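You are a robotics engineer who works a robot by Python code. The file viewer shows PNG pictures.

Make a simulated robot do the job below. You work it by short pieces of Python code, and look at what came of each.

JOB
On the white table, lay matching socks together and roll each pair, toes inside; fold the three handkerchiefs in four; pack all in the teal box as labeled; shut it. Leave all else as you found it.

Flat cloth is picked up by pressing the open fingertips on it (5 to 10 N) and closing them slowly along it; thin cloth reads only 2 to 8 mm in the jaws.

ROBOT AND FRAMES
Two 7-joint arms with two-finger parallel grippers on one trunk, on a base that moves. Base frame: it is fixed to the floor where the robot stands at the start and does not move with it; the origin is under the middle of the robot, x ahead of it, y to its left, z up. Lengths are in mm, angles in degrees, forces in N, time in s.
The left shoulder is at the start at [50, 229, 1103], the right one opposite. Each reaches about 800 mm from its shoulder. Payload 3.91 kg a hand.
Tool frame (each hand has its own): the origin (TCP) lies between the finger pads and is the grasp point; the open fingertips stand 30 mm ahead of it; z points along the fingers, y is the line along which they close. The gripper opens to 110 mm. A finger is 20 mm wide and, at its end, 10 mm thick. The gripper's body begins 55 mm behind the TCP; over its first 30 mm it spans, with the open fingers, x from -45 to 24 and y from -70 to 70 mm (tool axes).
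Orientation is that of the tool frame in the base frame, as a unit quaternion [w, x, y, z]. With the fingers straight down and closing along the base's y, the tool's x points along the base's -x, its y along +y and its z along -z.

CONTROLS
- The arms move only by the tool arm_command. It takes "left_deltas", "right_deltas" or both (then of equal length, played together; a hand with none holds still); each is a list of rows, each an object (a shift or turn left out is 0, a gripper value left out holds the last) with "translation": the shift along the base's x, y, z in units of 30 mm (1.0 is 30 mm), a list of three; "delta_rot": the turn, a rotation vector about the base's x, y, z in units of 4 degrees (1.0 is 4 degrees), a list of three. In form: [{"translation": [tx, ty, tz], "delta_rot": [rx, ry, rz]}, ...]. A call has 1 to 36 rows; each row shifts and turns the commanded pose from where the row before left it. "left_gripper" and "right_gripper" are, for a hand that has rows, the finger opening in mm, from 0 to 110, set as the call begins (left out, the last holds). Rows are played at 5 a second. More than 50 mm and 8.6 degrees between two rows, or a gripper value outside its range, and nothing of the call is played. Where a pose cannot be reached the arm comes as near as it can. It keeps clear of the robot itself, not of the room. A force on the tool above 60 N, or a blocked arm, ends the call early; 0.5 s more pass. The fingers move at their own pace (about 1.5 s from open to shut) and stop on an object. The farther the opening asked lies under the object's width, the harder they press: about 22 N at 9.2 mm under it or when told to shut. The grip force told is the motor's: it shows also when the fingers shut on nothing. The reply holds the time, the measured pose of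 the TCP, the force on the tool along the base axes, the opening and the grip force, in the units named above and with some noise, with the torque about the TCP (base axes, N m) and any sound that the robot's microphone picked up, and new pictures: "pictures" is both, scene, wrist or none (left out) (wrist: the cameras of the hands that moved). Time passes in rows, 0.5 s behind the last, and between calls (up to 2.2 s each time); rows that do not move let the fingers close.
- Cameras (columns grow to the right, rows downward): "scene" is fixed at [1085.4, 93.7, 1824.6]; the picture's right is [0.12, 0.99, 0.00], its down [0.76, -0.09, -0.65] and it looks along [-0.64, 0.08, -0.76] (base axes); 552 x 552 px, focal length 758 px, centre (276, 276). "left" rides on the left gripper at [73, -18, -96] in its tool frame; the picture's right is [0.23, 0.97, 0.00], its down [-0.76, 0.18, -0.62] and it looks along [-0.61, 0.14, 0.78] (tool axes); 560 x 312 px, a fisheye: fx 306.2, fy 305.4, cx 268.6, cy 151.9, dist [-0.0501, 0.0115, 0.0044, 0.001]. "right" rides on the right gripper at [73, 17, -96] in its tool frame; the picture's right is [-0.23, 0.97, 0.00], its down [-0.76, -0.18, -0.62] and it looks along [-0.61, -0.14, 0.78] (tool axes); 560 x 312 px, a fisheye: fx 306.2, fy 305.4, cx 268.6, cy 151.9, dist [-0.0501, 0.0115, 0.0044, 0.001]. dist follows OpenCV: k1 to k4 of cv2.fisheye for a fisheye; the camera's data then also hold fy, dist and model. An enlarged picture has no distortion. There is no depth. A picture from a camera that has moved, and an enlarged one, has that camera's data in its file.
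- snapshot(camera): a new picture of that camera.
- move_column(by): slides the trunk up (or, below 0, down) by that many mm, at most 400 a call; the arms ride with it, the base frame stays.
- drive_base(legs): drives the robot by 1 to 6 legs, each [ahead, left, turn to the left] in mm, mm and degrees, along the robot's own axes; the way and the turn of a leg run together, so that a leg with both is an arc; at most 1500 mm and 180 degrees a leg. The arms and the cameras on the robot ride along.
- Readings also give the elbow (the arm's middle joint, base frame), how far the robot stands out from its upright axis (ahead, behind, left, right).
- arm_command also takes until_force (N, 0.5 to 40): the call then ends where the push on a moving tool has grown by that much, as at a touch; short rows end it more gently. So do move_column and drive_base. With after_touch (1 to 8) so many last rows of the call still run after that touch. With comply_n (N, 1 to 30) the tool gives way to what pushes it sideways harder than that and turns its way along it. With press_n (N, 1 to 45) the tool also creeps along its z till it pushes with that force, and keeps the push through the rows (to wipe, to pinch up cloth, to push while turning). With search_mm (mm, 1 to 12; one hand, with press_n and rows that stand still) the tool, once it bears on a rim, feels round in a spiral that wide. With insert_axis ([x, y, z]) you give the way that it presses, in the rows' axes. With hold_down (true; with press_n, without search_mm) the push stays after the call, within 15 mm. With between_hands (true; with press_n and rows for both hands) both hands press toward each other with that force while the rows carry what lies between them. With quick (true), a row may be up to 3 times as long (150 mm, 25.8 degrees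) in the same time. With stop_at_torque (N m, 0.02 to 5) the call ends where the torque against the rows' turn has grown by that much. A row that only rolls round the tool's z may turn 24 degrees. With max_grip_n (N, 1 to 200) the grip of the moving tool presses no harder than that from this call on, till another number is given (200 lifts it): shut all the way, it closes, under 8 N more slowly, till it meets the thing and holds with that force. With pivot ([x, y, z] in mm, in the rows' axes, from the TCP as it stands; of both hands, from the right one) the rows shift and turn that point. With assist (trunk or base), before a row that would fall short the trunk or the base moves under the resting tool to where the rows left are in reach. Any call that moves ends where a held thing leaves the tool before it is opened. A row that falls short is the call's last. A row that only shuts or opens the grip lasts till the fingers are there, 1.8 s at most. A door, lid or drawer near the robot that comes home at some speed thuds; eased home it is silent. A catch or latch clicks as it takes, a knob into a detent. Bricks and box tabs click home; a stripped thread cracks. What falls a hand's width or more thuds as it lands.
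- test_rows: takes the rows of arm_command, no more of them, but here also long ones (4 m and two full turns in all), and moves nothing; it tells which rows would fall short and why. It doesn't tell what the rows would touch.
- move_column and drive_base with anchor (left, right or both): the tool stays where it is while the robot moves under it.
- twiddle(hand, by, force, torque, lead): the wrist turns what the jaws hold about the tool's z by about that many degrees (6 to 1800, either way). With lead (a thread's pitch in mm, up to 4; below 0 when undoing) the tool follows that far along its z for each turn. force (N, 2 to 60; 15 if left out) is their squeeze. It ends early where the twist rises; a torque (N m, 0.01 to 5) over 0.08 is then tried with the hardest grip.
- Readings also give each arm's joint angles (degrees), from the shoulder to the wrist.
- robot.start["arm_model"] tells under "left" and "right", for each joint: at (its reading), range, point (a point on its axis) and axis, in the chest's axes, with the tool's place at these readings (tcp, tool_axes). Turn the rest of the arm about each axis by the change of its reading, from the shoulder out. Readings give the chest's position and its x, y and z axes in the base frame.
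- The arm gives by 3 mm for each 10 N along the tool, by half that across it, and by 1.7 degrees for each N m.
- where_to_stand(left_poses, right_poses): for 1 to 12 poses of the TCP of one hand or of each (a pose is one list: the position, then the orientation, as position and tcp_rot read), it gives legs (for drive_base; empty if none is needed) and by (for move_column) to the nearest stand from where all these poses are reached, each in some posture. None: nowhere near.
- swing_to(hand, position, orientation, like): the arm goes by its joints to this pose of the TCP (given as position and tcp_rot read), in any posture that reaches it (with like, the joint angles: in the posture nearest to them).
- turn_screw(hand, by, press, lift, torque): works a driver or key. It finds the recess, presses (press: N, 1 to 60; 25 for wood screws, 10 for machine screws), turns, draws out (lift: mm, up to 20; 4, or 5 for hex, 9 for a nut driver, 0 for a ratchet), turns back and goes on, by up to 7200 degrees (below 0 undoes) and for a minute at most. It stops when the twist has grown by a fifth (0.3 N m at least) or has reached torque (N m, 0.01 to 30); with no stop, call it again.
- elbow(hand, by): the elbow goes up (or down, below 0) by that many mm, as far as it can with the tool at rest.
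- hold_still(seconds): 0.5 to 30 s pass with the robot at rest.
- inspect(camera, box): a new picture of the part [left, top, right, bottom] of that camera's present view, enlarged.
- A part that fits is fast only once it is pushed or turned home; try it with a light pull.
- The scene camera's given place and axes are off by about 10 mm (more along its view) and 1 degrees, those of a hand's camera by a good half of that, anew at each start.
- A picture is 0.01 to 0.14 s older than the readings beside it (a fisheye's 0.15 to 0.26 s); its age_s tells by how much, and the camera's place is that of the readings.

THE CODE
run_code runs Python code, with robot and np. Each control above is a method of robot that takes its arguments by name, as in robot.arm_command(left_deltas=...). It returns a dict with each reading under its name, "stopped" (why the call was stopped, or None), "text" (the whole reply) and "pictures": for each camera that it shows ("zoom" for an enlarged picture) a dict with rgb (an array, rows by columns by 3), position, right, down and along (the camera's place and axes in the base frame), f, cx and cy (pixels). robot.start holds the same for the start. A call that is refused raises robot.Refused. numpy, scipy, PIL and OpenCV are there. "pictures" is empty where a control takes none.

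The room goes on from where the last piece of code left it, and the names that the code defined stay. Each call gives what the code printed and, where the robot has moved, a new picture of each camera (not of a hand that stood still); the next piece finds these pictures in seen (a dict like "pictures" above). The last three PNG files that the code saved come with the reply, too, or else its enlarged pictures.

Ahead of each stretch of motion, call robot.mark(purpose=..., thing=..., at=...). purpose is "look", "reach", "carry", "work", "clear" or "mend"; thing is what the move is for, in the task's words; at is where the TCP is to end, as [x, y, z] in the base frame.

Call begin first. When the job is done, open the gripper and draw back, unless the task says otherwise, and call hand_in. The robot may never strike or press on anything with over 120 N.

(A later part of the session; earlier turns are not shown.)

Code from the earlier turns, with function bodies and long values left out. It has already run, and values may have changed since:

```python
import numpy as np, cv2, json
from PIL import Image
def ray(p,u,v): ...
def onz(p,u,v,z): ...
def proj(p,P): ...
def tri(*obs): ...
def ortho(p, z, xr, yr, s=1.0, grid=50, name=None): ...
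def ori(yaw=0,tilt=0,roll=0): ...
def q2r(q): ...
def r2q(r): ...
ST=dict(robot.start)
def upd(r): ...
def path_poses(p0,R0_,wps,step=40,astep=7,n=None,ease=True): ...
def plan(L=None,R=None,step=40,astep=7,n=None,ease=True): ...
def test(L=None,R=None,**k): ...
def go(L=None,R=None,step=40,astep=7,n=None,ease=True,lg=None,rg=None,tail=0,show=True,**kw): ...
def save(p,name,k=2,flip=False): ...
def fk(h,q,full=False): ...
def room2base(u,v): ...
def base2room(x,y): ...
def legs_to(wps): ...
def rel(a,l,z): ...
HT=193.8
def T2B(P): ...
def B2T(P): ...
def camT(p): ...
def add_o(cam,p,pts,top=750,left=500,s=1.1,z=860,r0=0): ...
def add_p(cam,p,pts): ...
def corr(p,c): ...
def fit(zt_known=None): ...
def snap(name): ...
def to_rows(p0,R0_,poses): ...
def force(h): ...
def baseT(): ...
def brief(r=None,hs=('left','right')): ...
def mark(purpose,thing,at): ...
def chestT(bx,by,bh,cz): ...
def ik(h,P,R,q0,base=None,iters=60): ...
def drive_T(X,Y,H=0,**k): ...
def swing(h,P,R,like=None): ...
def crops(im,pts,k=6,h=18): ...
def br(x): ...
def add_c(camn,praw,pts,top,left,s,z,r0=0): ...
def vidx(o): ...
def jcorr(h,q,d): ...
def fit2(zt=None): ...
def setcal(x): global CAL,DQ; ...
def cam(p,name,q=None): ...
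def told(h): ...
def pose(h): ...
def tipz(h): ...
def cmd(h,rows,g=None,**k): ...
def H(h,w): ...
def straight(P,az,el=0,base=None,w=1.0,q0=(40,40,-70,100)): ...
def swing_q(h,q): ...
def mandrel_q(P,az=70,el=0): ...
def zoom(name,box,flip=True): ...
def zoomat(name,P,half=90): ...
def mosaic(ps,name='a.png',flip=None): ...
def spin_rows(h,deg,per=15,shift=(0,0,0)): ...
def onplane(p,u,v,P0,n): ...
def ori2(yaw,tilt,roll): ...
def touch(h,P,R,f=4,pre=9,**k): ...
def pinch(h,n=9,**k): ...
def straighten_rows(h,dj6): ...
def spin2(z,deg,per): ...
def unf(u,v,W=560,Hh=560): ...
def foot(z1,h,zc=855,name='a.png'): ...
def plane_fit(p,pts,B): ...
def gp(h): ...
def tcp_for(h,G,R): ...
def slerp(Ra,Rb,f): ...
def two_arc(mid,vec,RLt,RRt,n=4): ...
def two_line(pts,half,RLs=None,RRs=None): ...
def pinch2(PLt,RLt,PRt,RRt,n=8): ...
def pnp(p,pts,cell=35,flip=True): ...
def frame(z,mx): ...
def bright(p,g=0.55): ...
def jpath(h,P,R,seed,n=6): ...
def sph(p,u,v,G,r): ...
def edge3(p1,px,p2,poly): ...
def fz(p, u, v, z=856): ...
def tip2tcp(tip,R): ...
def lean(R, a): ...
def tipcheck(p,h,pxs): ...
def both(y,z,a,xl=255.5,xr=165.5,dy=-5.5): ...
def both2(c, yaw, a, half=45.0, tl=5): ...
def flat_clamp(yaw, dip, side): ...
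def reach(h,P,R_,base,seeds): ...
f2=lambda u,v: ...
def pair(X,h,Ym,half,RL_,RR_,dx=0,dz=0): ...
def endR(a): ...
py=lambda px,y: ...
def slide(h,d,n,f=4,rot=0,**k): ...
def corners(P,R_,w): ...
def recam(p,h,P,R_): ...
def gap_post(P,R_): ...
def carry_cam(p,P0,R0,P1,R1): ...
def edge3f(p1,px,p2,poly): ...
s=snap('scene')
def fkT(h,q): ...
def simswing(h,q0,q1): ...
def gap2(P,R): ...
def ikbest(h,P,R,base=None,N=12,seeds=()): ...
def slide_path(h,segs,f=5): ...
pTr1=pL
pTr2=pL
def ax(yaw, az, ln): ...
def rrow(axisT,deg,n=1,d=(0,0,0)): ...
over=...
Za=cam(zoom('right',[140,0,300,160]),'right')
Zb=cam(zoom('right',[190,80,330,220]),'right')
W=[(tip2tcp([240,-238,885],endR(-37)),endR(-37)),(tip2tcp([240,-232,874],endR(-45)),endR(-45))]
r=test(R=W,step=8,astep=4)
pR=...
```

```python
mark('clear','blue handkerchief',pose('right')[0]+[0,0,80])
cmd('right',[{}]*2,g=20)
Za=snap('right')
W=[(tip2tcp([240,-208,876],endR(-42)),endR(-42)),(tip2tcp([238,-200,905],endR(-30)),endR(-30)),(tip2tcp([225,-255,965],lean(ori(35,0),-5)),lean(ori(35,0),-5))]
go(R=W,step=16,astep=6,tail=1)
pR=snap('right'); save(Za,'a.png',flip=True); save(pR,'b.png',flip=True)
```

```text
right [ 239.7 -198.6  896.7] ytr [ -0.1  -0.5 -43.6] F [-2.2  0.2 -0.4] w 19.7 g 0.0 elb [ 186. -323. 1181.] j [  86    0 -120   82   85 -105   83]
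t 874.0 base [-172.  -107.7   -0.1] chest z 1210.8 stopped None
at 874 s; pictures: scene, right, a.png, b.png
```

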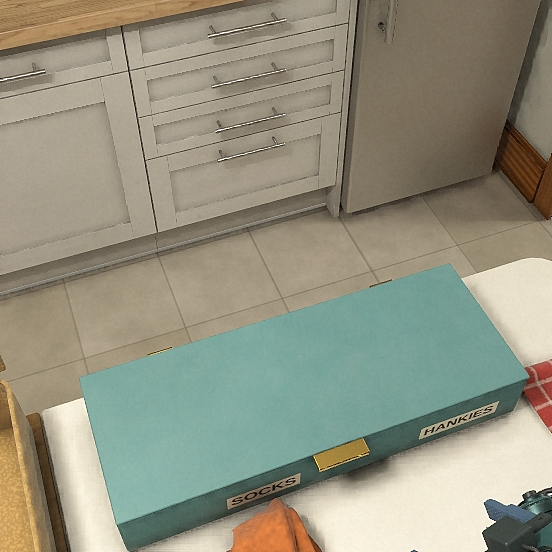

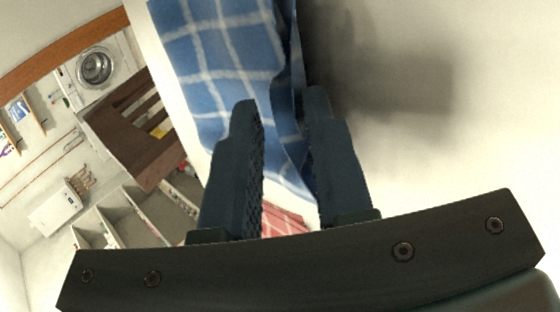

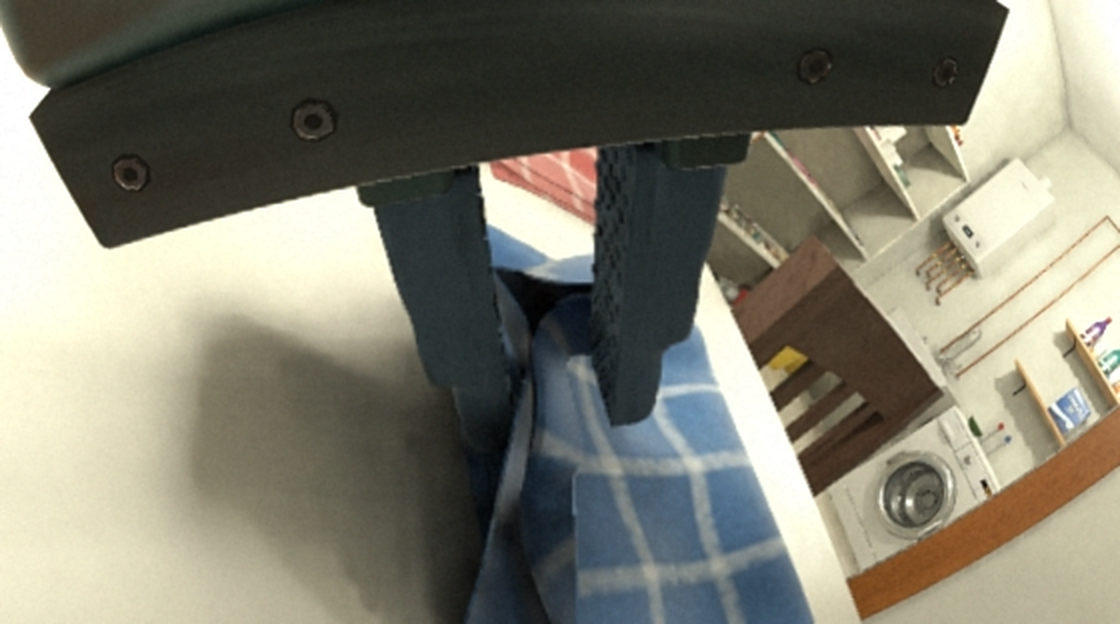

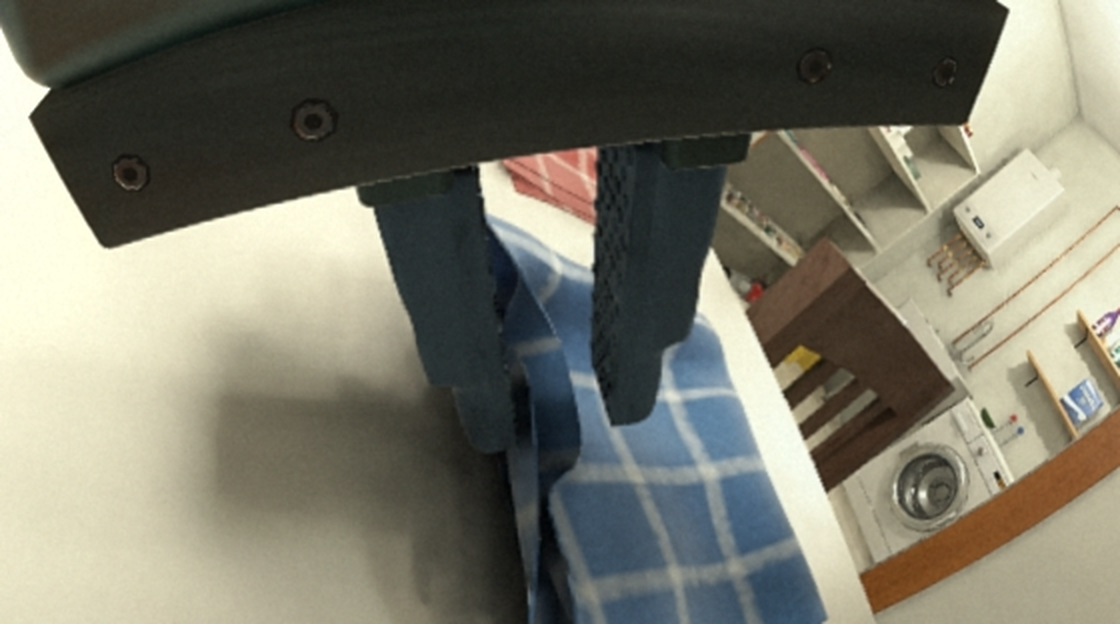

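```python
print({k:v for k,v in ST.items() if k not in ('pictures','text') and ('right' in k or 'stop' in k or 'note' in k or 'short' in k or 'sound' in k)})
a=plan(None,W,16,6,None,True); print(len(a['right_deltas']))
r=test(R=W,step=16,astep=6)
```

```text
{'stopped': None, 'right_position': [788.3, 555.8, 898.3], 'right_tcp_rot': [-0.38, 0.917, 0.116, -0.039], 'right_ft_force': [2.2, 0.3, -0.4], 'right_wrist_torque': [0.02, 0.2, 0.18], 'right_width': 19.7, 'right_grasp_force': 0.0, 'right_joint angles': [86.3, 0.4, -119.5, 82.1, 85.4, -105.0, 82.7], 'right_elbow': [808.7, 686.0, 1180.9], 'right_mean force': [2.24, 0.31, -0.35], "right joints allow a turn about the tool's z of": [90.0, -180.0], 'cut short': 'leg 2', 'stopped in row 6 (left hand)': "the force on the tool changed by as much as was asked; the commanded pose now lies on the row's line, as far along as the tool got", 'stopped in row 5 (right hand)': "the force on the tool changed by as much as was asked; the commanded pose now lies on the row's line, as far along as the tool got", 'stopped in row 4 (left hand)': "the force on the tool changed by as much as was asked; the commanded pose now lies on the row's line, as far along as the tool got", 'stopped in row 3 (right hand)': "the force on the tool changed by as much as was asked; the commanded pose now lies on the row's line, as far along as the tool got", 'stopped in row 4 (right hand)': "the force on the tool changed by as much as was asked; the commanded pose now lies on the row's line, as far along as the tool got", 'stopped in row 15 (right hand)': "the force on the tool changed by as much as was asked; the commanded pose now lies on the row's line, as far along as the tool got", 'stops so far': 1, 'stopped in leg 1': "the robot was blocked (the scanner: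 something stands in the base's way); the commanded pose is now the measured one", 'right hand out of reach, approached as far as the arm can': 'row 2 (row 2: the arm would meet the other arm; short by 9.0 mm and 1.0 degrees)'}
13
13 rows: right hand would fall short: row 1, 2, 3, 4 (row 1: the arm would meet the other arm; short by 7.0 mm and 1.0 degrees; another posture of the arm reaches the last pose; with assist the robot looks for a place from which the rows are in reach)
at 874 s; pictures: scene
```

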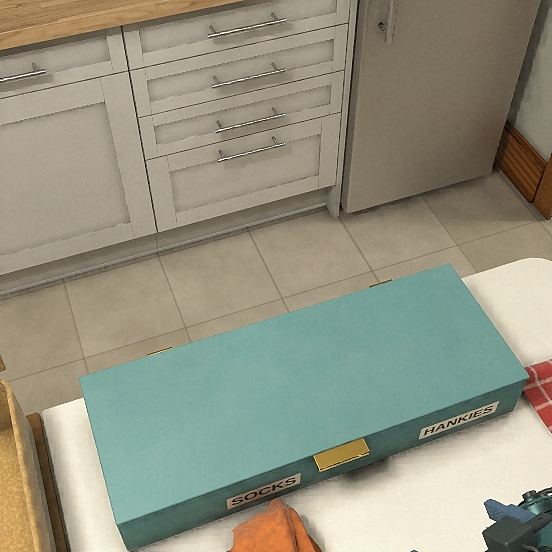

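```python
PL,RL=pose('left')
go([(np.array([275,72,1060.]),ori(0,50,0))],step=25,show=False)
r=test(R=W,step=16,astep=6)
if 'every row' in r['text']:
    go(R=W,step=16,astep=6,tail=1)
    pR=snap('right'); save(pR,'b.png',flip=True); pBox2=snap('left')
```

```text
13 rows: every row is in reach
right [ 226.7 -252.   998.6] ytr [35.2 -1.3 -4.8] F [-0.4 -0.1  0.3] w 19.7 g 0.0 elb [ 129. -517. 1240.] j [  98   39 -104  116   89  -85   41]
t 878.5 base [-172.  -107.7   -0.1] chest z 1212.1 stopped None
at 879 s; pictures: scene, right, left, b.png
```

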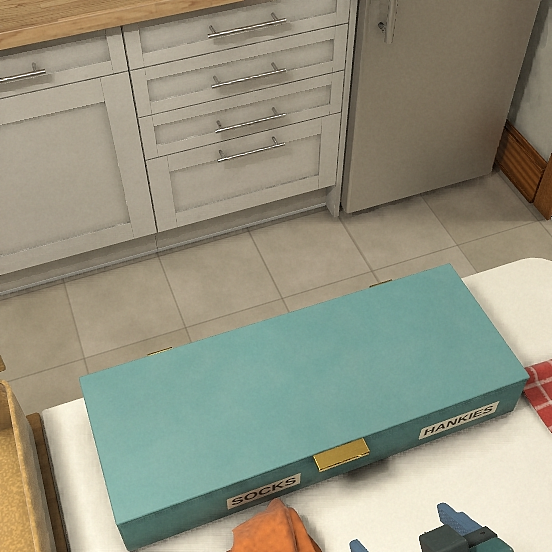

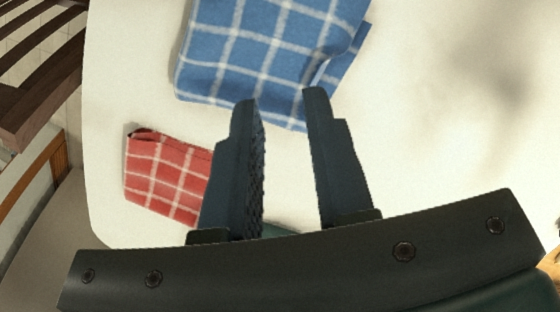

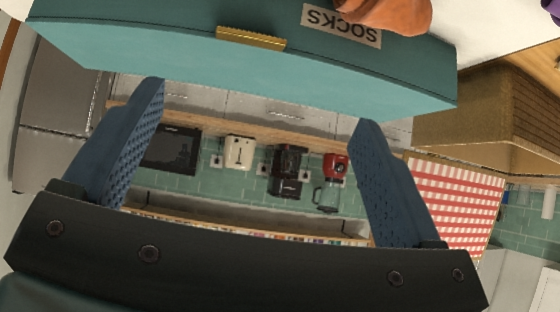

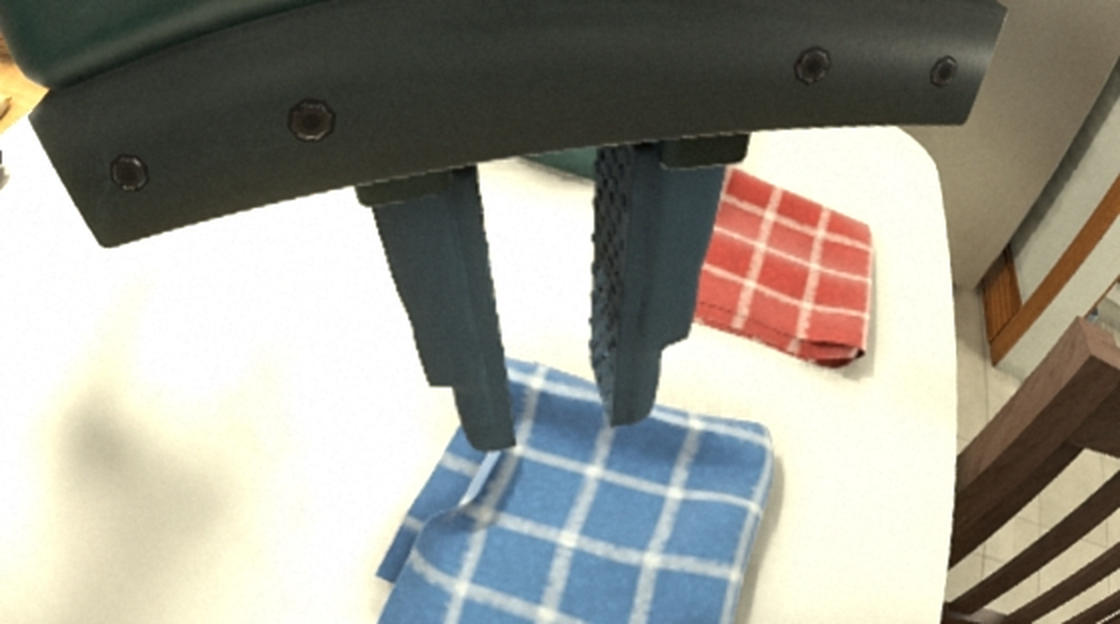

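```python
Za=cam(zoom('right',[280,0,400,120]),'right'); mosaic([Za],'a.png')
for u,z in [((377,576),857),((460,428),858),((415,545),862),((378,620),858),((500,455),865),((770,430),866),((735,620),862),((510,360),866)]: print(u,fz(pR,*u,z=z).round())
```

```text
(377, 576) [ 186. -201.  857.]
(460, 428) [ 262. -201.  858.]
(415, 545) [ 204. -210.  862.]
(378, 620) [ 169. -211.  858.]
(500, 455) [ 254. -224.  865.]
(770, 430) [ 314. -330.  866.]
(735, 620) [ 224. -338.  862.]
(510, 360) [ 299. -208.  866.]
at 879 s; pictures: a.png
```

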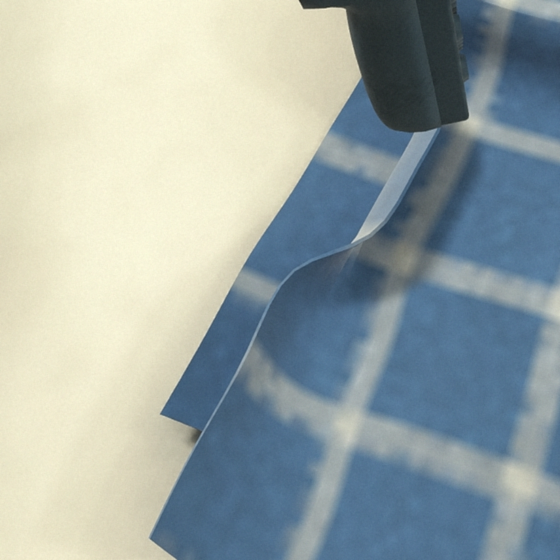

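```python
def crop2(p,box,k=2):
    im=Image.fromarray(np.ascontiguousarray(p['rgb'][::-1,::-1])).resize((1120,624),Image.LANCZOS).crop(box); return np.array(im.resize((im.width*k,im.height*k),Image.LANCZOS))
a=crop2(pTr1,(0,60,360,600)); b=crop2(pTr2,(0,0,360,540))
Image.fromarray(np.hstack([a,b])).save('a.png')
print(pTr1['position'] if 'position' in pTr1 else pTr1.keys(), ST['stands out'])
```

```text
[ 241.8 -200.3 1106.5] [480.0, 300.0, 520.0, 470.0]
at 879 s; pictures: a.png
```

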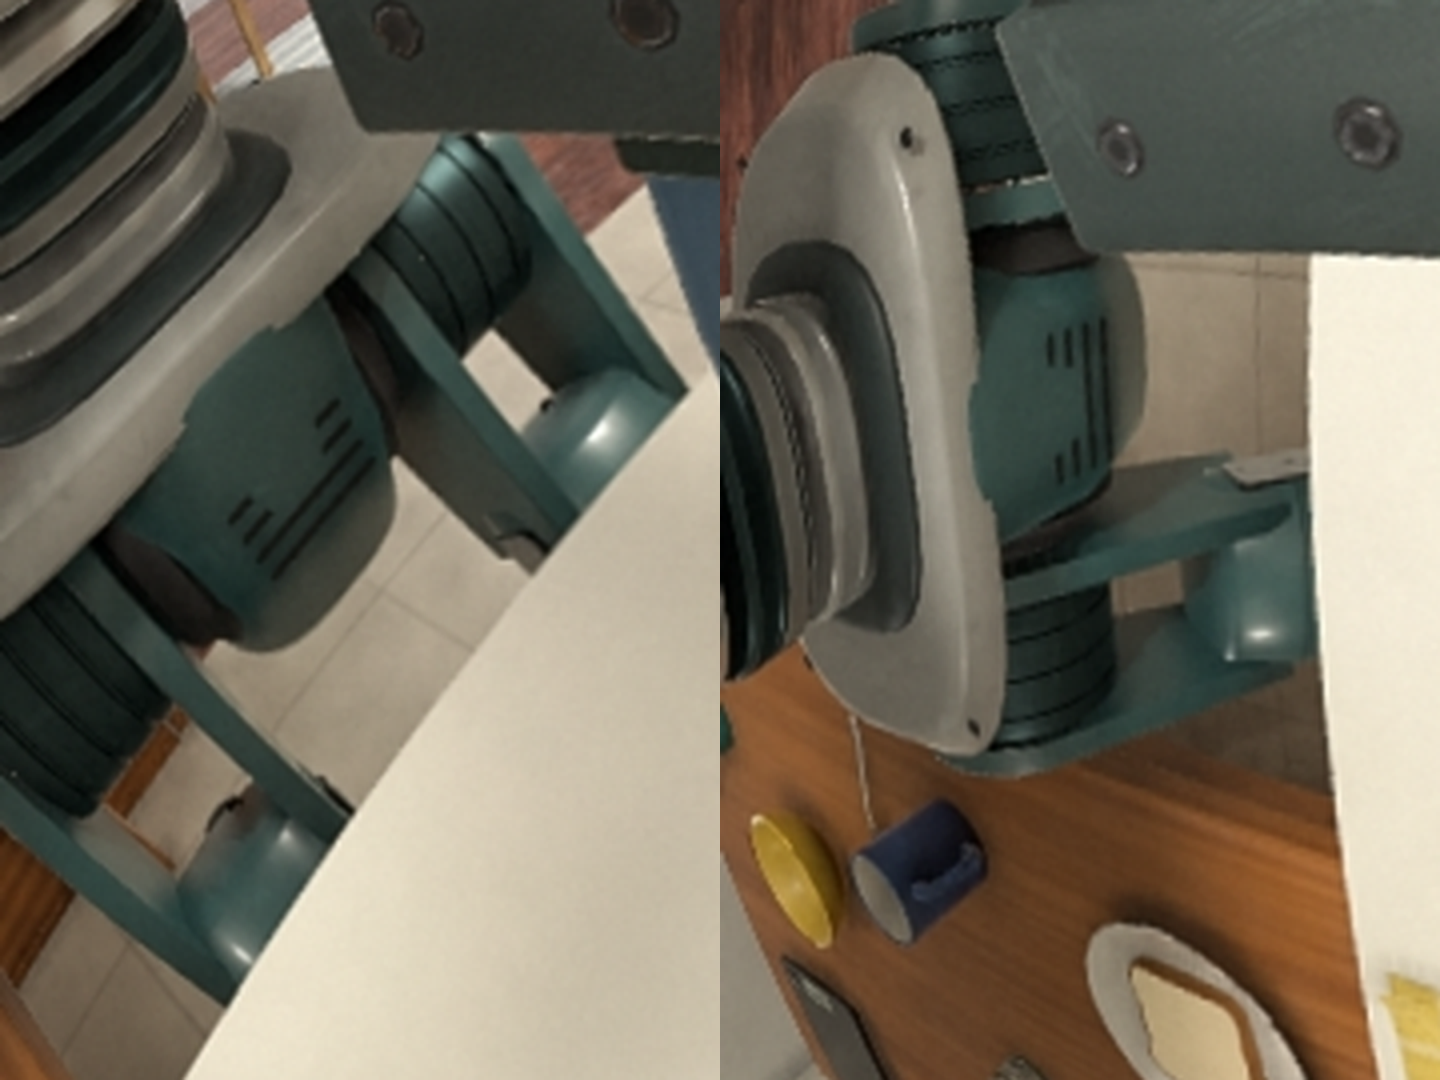

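```python
A=lambda u,v:(pTr1,*f2(u/2,v/2+60)); B=lambda u,v:(pTr2,*f2((u-720)/2,v/2))
for nm,a,b in (('slot L',(378,457),(1103,318)),('slot R',(270,582),(1108,470)),('notch L',(270,325),(972,385)),('notch R',(185,425),(985,495)),('bracket',(320,780),(1222,468)),('plate inner R top',(75,560),(1005,598)),('kneecap hl',(235,960),(1262,635))):
    print(nm,tri(A(*a),B(*b)))
# front edges of the thigh plates on their side planes
for nm,p,pts,Y in (('R inner',pTr2,[(1005,600),(1150,560),(1285,520)],-185),('R outer',pTr2,[(1010,770),(1150,730),(1290,675)],-300)):
    for u in pts:
        o,d=ray(*B(*u)); print(nm,(o+d*(Y-o[1])/d[1]).round())
```

```text
slot L (array([-141.6,  -81.7,  819.7]), [0.0, 0.0])
slot R (array([-141. , -148.4,  822.8]), [0.5, 0.5])
notch L (array([-140.3,  -90.4,  898.3]), [0.5, 0.5])
notch R (array([-144.9, -136.4,  894.1]), [0.1, 0.1])
bracket (array([-177.1, -190. ,  703.2]), [0.3, 0.3])
plate inner R top (array([-174.7, -196.6,  873.8]), [3.3, 3.3])
kneecap hl (array([-153.1, -281.4,  709.4]), [1.1, 1.1])
R inner [-150. -185.  888.]
R inner [-115. -185.  827.]
R inner [ -86. -185.  762.]
R outer [-213. -300.  863.]
R outer [-168. -300.  795.]
R outer [-132. -300.  711.]
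at 879 s; pictures: none, as the robot has not moved
```

```python
Rv=ori(80,0,0)
W=[(tip2tcp([240,-272,900],ori(72,0,0)),ori(72,0,0)),(tip2tcp([242,-275,863],Rv),Rv)]
r=test(R=W+[(tip2tcp([242,-407,856],Rv),Rv)],step=20,astep=7)
if 'every row' in r['text']:
    mark('reach','blue handkerchief',W[-1][0])
    go(R=W[:1],step=22,astep=7,rg=60,show=False)
    pR=snap('right'); save(pR,'a.png',flip=True)
    go(R=W[1:],step=16,astep=7,show=False)
    cmd('right',[{}]*6,press_n=7); brief(hs=('right',))
    save(snap('right'),'b.png',flip=True)
```

```text
17 rows: every row is in reach
right [ 241.8 -274.5  883.9] ytr [79.9 -0.1  0.1] F [-0.8  0.3  6.5] w 59.8 g 0.1 elb [ 123. -526. 1184.] j [  85   41 -110  107   80  -70  -11]
t 883.2 base [-172.  -107.7   -0.1] chest z 1211.4 stopped None
at 883 s; pictures: scene, right, a.png, b.png
```

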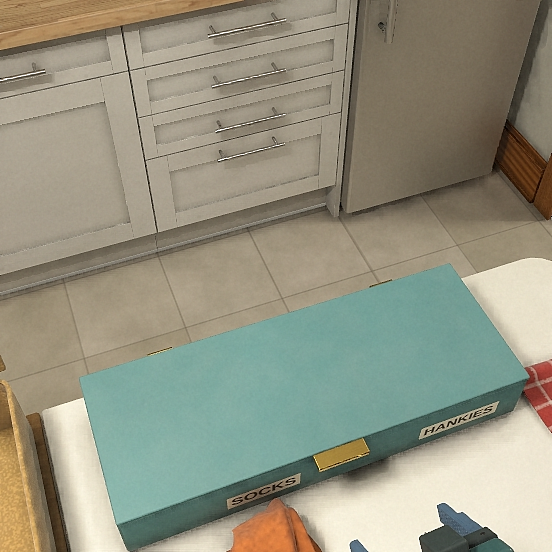

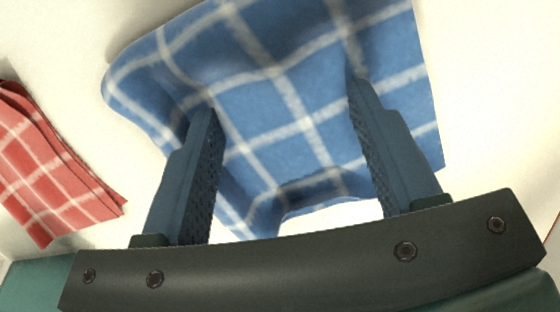

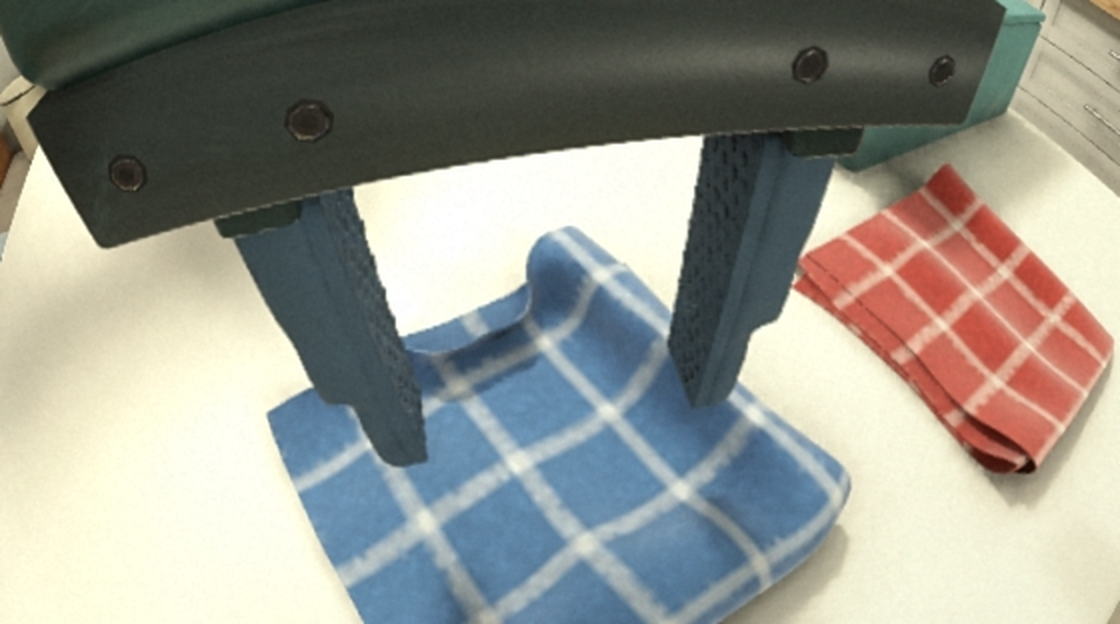

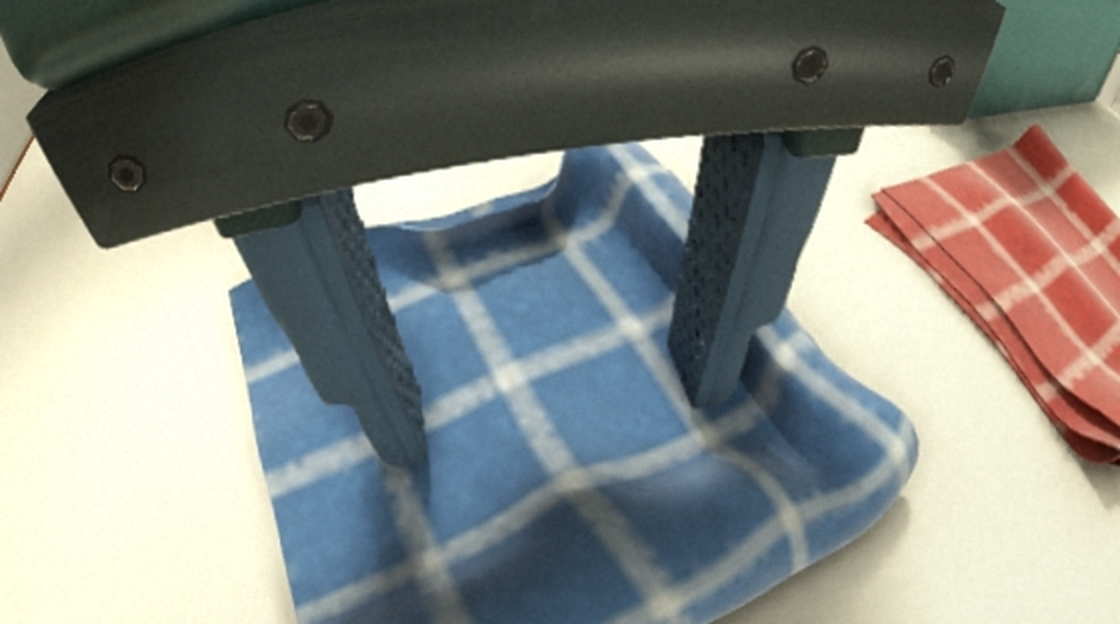

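```python
pR=snap('right')
print([fz(pR,*u,z=z).round() for u,z in [((915,450),868),((800,565),864),((715,618),862),((231,290),858)]])
mark('carry','blue handkerchief',pose('right')[0]+[0,-131,0])
slide_path('right',[((0,-5),1,0),((0,-120),12,-4),((0,-5),1,0)],f=7)
P,R=pose('right')
go(R=[(P+[0,0,40],R),(tip2tcp((185,-470,985),lean(ori(35,0),25)),lean(ori(35,0),25))],step=22,tail=1)
pR=snap('right'); save(pR,'a.png',flip=True)
```

```text
[array([ 308., -326.,  868.]), array([ 270., -334.,  864.]), array([ 249., -335.,  862.]), array([ 163., -202.,  858.])]
right [ 243.2 -405.6  884. ] ytr [76.2  0.  -0.1] F [-0.5  1.8  6.4] w 59.8 g 0.6 elb [  45. -599. 1191.] j [  85   60 -110  107   81  -69  -28]
t 886.3 base [-172.  -107.7   -0.1] chest z 1211.5 stopped None
right [ 183.2 -487.3 1010.2] ytr [32.2 14.3 20.7] F [ 0.8 -0.1 -0.2] w 59.8 g 0.1 elb [-106. -648. 1209.] j [ 93  90 -98 110 112 -78 -19]
t 888.9 base [-172.  -107.7   -0.1] chest z 1211.5 stopped None
at 889 s; pictures: scene, right, a.png
```

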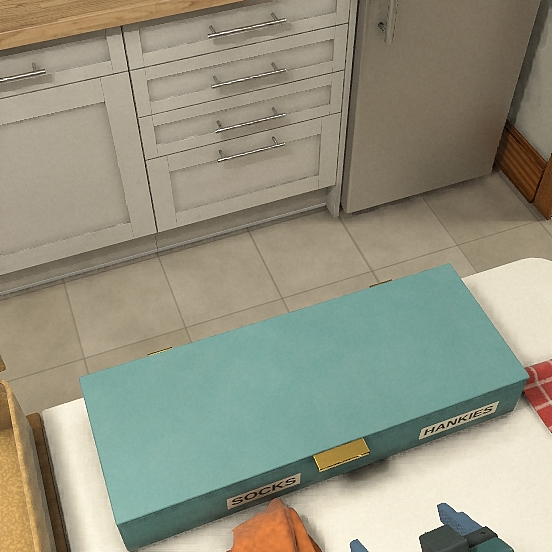

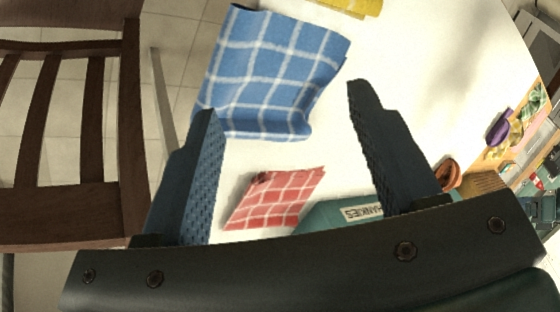

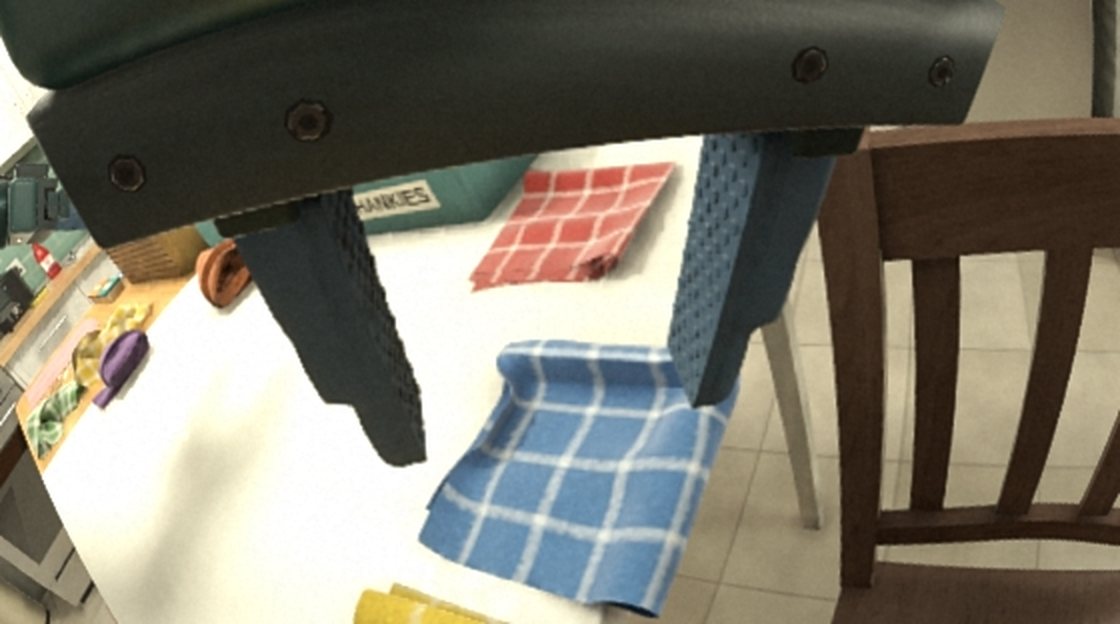

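```python
print([fz(pR,*u,z=z).round() for u,z in [((657,614),856),((700,490),860),((740,385),862),((420,542),860),((505,350),875)]])
B1=T2B([-172,-25,0]); B2=T2B([-105,-10,0])
lg=legs_to([(B1[0],B1[1],HT),(B2[0],B2[1],HT)]); print(lg)
mark('reach','teal box',[420,72,943])
r=upd(robot.drive_base(legs=lg)); print(r['text'][:600]); brief()
```

```text
[array([ 173., -465.,  856.]), array([ 230., -466.,  860.]), array([ 287., -471.,  862.]), array([ 174., -333.,  860.]), array([ 294., -334.,  875.])]
[[-0.1, 82.7, 0.1], [67.0, 15.0, 0.0]]
time_s: 892.9
left_position: [788.3, 176.6, 1060.0]
left_tcp_rot: [0.056, 0.899, 0.106, -0.421]
left_ft_force: [1.0, -1.1, -0.6]
left_wrist_torque: [0.1, 0.16, -0.12]
left_width: 92.0
left_grasp_force: 0.1
left_joint angles: [119.5, 47.7, -129.2, 137.6, -143.4, 69.1, -74.9]
left_elbow: [1048.1, -33.0, 1308.2]
right_position: [746.9, 740.0, 1007.7]
right_tcp_rot: [0.213, 0.886, 0.41, -0.029]
right_ft_force: [-1.2, 0.4, -0.6]
right_wrist_torque: [-0.07, -0.17, 0.05]
right_width: 59.8
right_grasp_force: 0.1
right_joint angles: [92.6, 90.2, -98.3, 110.4, 112.2, -77.9, -19.2]
right_elbow: [982.0, 9
left [ 327.7  167.5 1059.6] ytr [ 0.6 50.  -0.3] F [-0.7  1.3 -0.6] w 92.0 g 0.1 elb [ 125.  432. 1308.] j [ 120   48 -129  138 -143   69  -75]
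right [ 238.6 -393.  1009.4] ytr [32.6 14.2 20.6] F [ 1.1 -0.7 -0.6] w 59.8 g 0.1 elb [ -50. -556. 1209.] j [ 93  90 -98 110 112 -78 -19]
t 892.9 base [-120.4  -18.4   -0.1] chest z 1210.9 stopped stopped in leg 2: the robot was blocked (trunk on something outside, right, 0.85 m up); the commanded pose is now the measured one
at 893 s; pictures: scene, right, left
```

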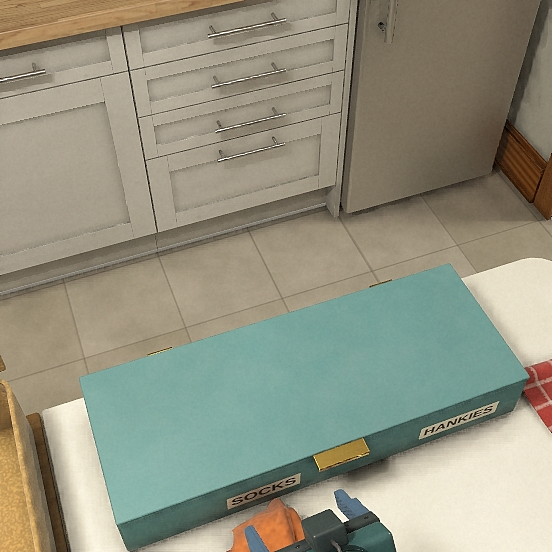

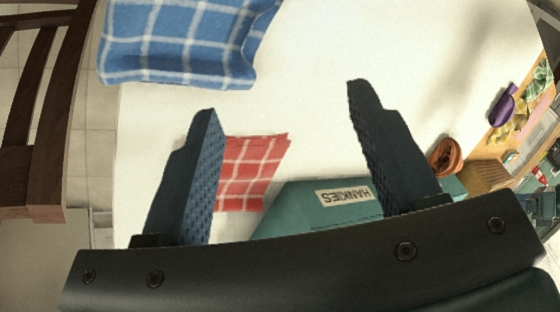

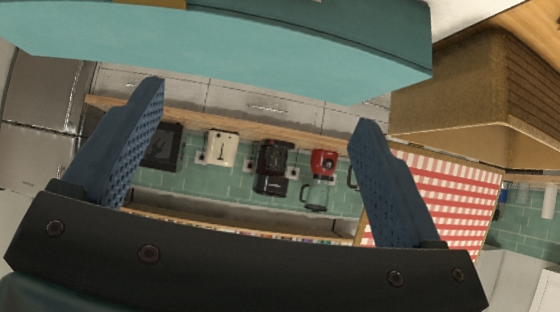

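```python
print(r['text'][600:])
import cv2
s2=snap('scene')
def shift(a,b,box):
    x0,y0,x1,y1=box; g=lambda p:cv2.cvtColor(np.ascontiguousarray(p['rgb'][y0:y1,x0:x1]),cv2.COLOR_RGB2GRAY).astype(np.float32)
    return np.round(cv2.phaseCorrelate(g(a),g(b),cv2.createHanningWindow((x1-x0,y1-y0),cv2.CV_32F))[0],2)
print('table corner/box',shift(s,s2,(430,240,552,330)),'left',shift(s,s2,(20,360,140,480)),'cabinet',shift(s,s2,(150,20,330,180)))
mark('mend','teal box',[420,72,943])
r=drive_T(-136,-15); print(r['stopped']); brief()
```

```text
67.9, 1209.0]
the trunk leant on something, up to 38 N
trunk travel left (down, up): [-431.0, 72.0]
robot x, y, heading: [1179.0, 463.0, -166.3]
stands out: [480.0, 300.0, 520.0, 600.0]
chest position: [1179.3, 461.9, 1210.9]
chest axes: [[-0.9702, -0.2424, -0.0005], [0.2424, -0.9702, 0.0001], [-0.0005, -0.0001, 1.0]]
stops so far: 2
stopped in leg 2: the robot was blocked (trunk on something outside, right, 0.85 m up); the commanded pose is now the measured one
table corner/box [ 0.4 -0. ] left [ 0.  -0.1] cabinet [0. 0.]
None
left [ 311.7  171.2 1059.6] ytr [ 0.7 50.1 -0.2] F [-0.7  1.8 -0.4] w 92.0 g 0.0 elb [ 108.  435. 1308.] j [ 120   48 -129  138 -143   69  -75]
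right [ 224.1 -389.1 1009.6] ytr [32.7 14.3 20.6] F [ 0.8 -0.4 -0.3] w 59.8 g 0.0 elb [ -64. -552. 1209.] j [ 93  90 -98 110 112 -78 -19]
t 894.2 base [-130.   -14.     0.5] chest z 1211.2 stopped None
at 894 s; pictures: scene, right, left
```

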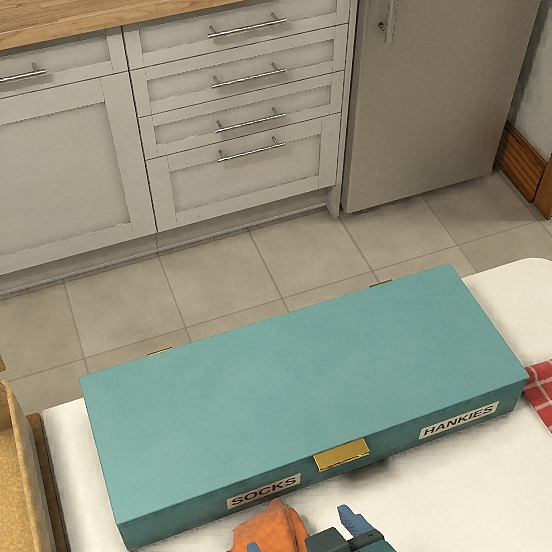

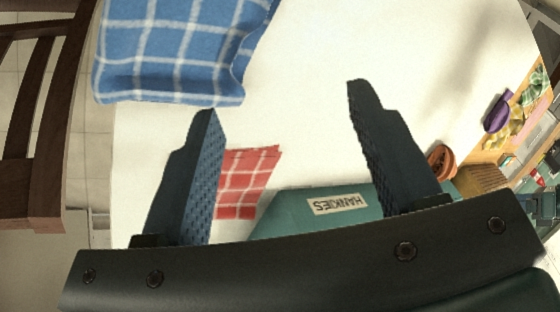

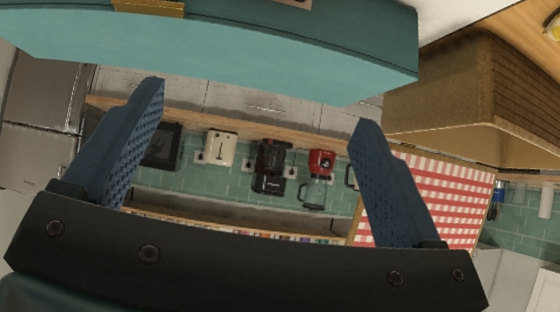

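```python
Hx,Hz=675.,941.; piv0=np.array([437.5,943.])
def lidpose(th,tilt,Y=72,yaw=0,H=None,p0=None):
    hx,hz=(Hx,Hz) if H is None else H; p=(piv0 if p0 is None else p0)-np.array([hx,hz]); t=np.radians(th)
    x=hx+p[0]*np.cos(t)+p[1]*np.sin(t); z=hz-p[0]*np.sin(t)+p[1]*np.cos(t)
    R=ori(yaw,tilt); return np.array([x,Y,z])-R.apply([0,0,22]),R
q=np.array(ST['left_joint angles'])
for th,tl in ((0,62),(20,66),(45,72),(70,78),(90,84),(100,87),(105,88),(110,88)):
    P,R=lidpose(th,tl); q,e,el=ik('left',P,R,q,iters=200); print(th,P.round(),np.round(q).astype(int),round(e,1),el.round())
Rt=ori(0,62); Ppre=tip2tcp([400,72,966],Rt)
corners(Ppre,Rt,86)
r=test(L=[(Ppre,Rt)],step=20)
if 'every row' in r['text']:
    mark('reach','teal box',lidpose(0,62)[0])
    go([(np.array([335,100,1015.]),ori(0,57)),(Ppre,Rt)],step=20,lg=88,tail=1)
    pL=snap('left'); save(pL,'a.png',flip=True)
    Zt=zoomat('left',[440,72,943],110); Zs=cam(zoom('scene',[130,250,430,550]),'scene'); mosaic([Zt,Zs],'b.png',flip=[1,0])
```

```text
0 [418.  72. 953.] [  97   18 -132  106 -164   70  -55] 0.2 [ 216.  299. 1236.]
20 [ 432.   72. 1033.] [ 103   23 -124  110 -161   72  -64] 0.1 [ 204.  325. 1264.]
45 [ 488.   72. 1117.] [ 108   24 -118  102 -157   66  -72] 0.2 [ 197.  328. 1290.]
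70 [ 574.   72. 1169.] [ 107   18 -117   80 -157   53  -77] 0.0 [ 207.  297. 1291.]
90 [ 655.   72. 1181.] [ 101    7 -118   52 -161   38  -76] 0.1 [ 224.  239. 1261.]
100 [ 696.   72. 1176.] [  93   -5 -118   22 -163   24  -78] 0.1 [ 226.  176. 1217.]
105 [ 716.   72. 1171.] [  90   -9 -119   11 -163   18  -78] 16.0 [ 222.  153. 1199.]
110 [ 736.   72. 1164.] [  92  -10 -146   13 -151   17  -61] 41.1 [ 223.  155. 1205.]
tip lowest [395.  19. 957.] X [395. 405.] Y [ 19. 125.]
body lowest [314.   2. 985.] X [314. 346.] Y [  2. 142.]
cam lowest [261.  62. 929.] X [217. 284.] Y [ 62. 117.]
9 rows: every row is in reach
left [374.1  74.9 979.5] ytr [-0.6 61.9  1. ] F [-0.9  1.9 -0.5] w 88.0 g 0.1 elb [ 204.  320. 1238.] j [  98   22 -127  116 -164   78  -59]
t 896.7 base [-130.1  -14.     0.5] chest z 1209.4 stopped None
at 897 s; pictures: scene, left, a.png, b.png
```

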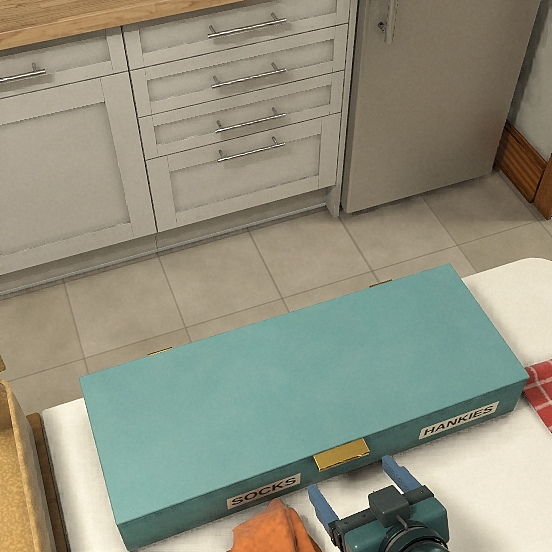

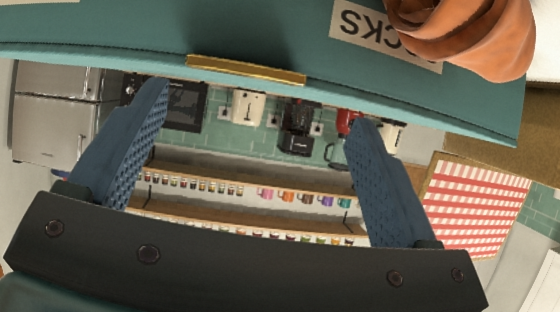

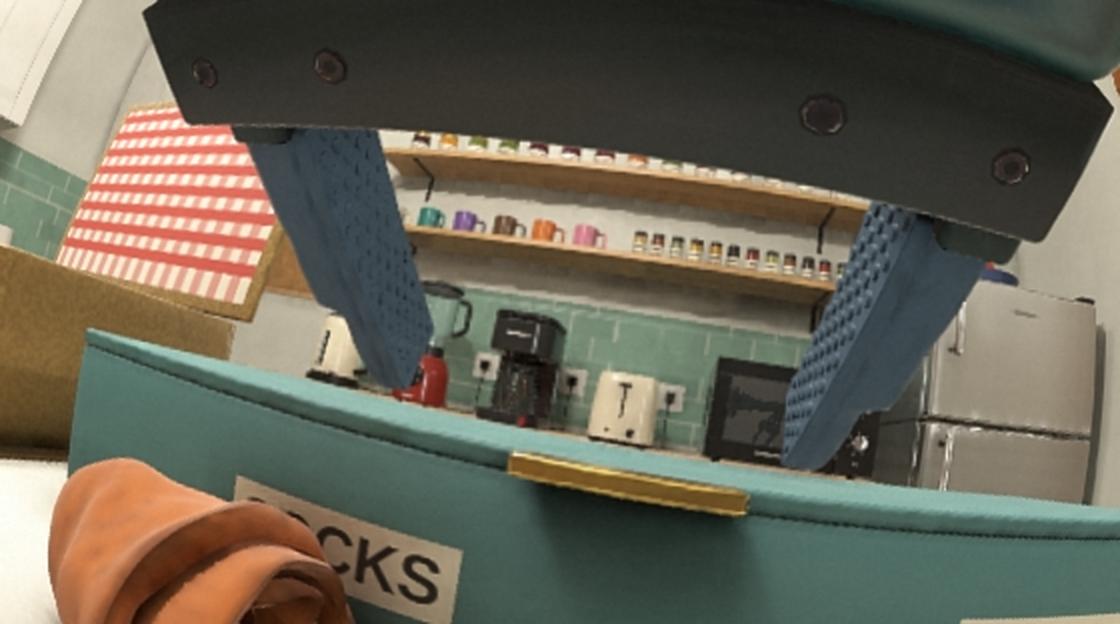

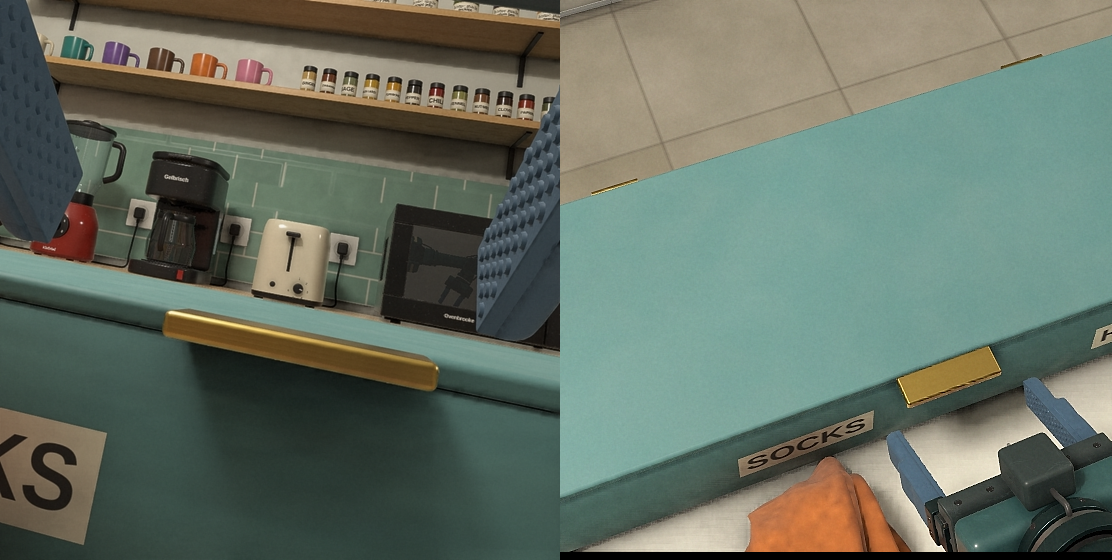

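```python
Zs2=cam(zoom('scene',[295,425,415,545]),'scene'); mosaic([Zs2],'a.png',flip=[0])
tl=tri((Zt,*unf(168,311)),(Zs,346,402)); tr=tri((Zt,*unf(437,365)),(Zs,441,371)); print(tl,tr)
for X in (425,430,435):
    out=[]
    for u in [(168,311),(164,333),(438,365),(436,390)]:
        o,d=ray(Zt,*unf(*u)); out.append((o+d*(X-o[0])/d[0]).round(1))
    print(X,out)
P,R=pose('left')
for y in (44,-44):
    Q=P+R.apply([-10,y+np.sign(y)*3,30]); print(Q.round(),np.round(proj(Zs2,Q)))
print('scene on z=946',[onz(Zs,*u,946).round() for u in [(346,402),(441,371),(337,378),(429,346),(55,186),(462,60),(100,171),(420,73)]])
```

```text
(array([434.2, 104.1, 945.8]), [3.4, 3.4]) (array([429.4,  34.3, 947.4]), [3.8, 3.8])
425 [array([425. ,  98.7, 947.6]), array([425. ,  98.5, 942.1]), array([425. ,  31. , 948.6]), array([425. ,  30.6, 942.8])]
430 [array([430. ,  99.8, 947.2]), array([430. ,  99.6, 941.5]), array([430. ,  30.1, 948.3]), array([430. ,  29.7, 942.3])]
435 [array([435. , 101. , 946.9]), array([435. , 100.8, 941. ]), array([435. ,  29.3, 947.9]), array([435. ,  28.9, 941.8])]
[405. 122. 975.] [103. 261.]
[405.  28. 974.] [428. 140.]
scene on z=946 [array([433., 108., 946.]), array([430.,  38., 946.]), array([451., 106., 946.]), array([450.,  37., 946.]), array([675., 242., 946.]), array([ 675., -101.,  946.]), array([676., 206., 946.]), array([675., -63., 946.])]
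at 897 s; pictures: a.png
```

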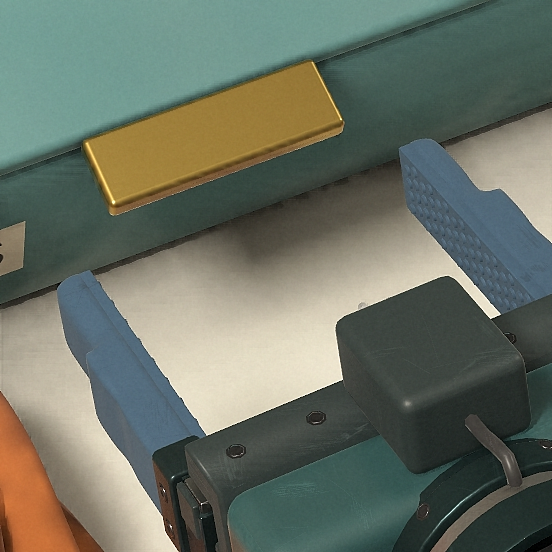

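```python
Hx,Hz=676.,942.5; piv0=np.array([438.,944.5]); YT=65.
P0,R0=lidpose(0,62,YT)
go([(tip2tcp([420,YT,954],R0),R0),(P0,R0)],step=12,tail=1)
Za=zoomat('left',[440,YT,943],120)
mark('work','teal box',lidpose(100,87,YT)[0])
cmd('left',[{}]*4,g=0,max_grip_n=16); brief(hs=('left',))
Zs2=cam(zoom('scene',[295,415,415,535]),'scene'); mosaic([Za,Zs2],'a.png',flip=[1,0])
```

```text
left [417.8  64.3 954.5] ytr [ 0.4 62.  -0.5] F [-1.   1.9 -0.4] w 88.0 g 0.1 elb [ 212.  294. 1232.] j [  96   17 -130  104 -164   70  -56]
t 898.4 base [-130.1  -14.     0.5] chest z 1212.9 stopped None
left [418.   65.2 954.1] ytr [-0.  62.   0.1] F [-2.2  5.2 -0.3] w 70.1 g 13.8 elb [ 212.  294. 1232.] j [  96   17 -130  104 -164   70  -57]
t 900.0 base [-130.2  -13.8    0.5] chest z 1212.8 stopped None
at 900 s; pictures: scene, left, a.png
```

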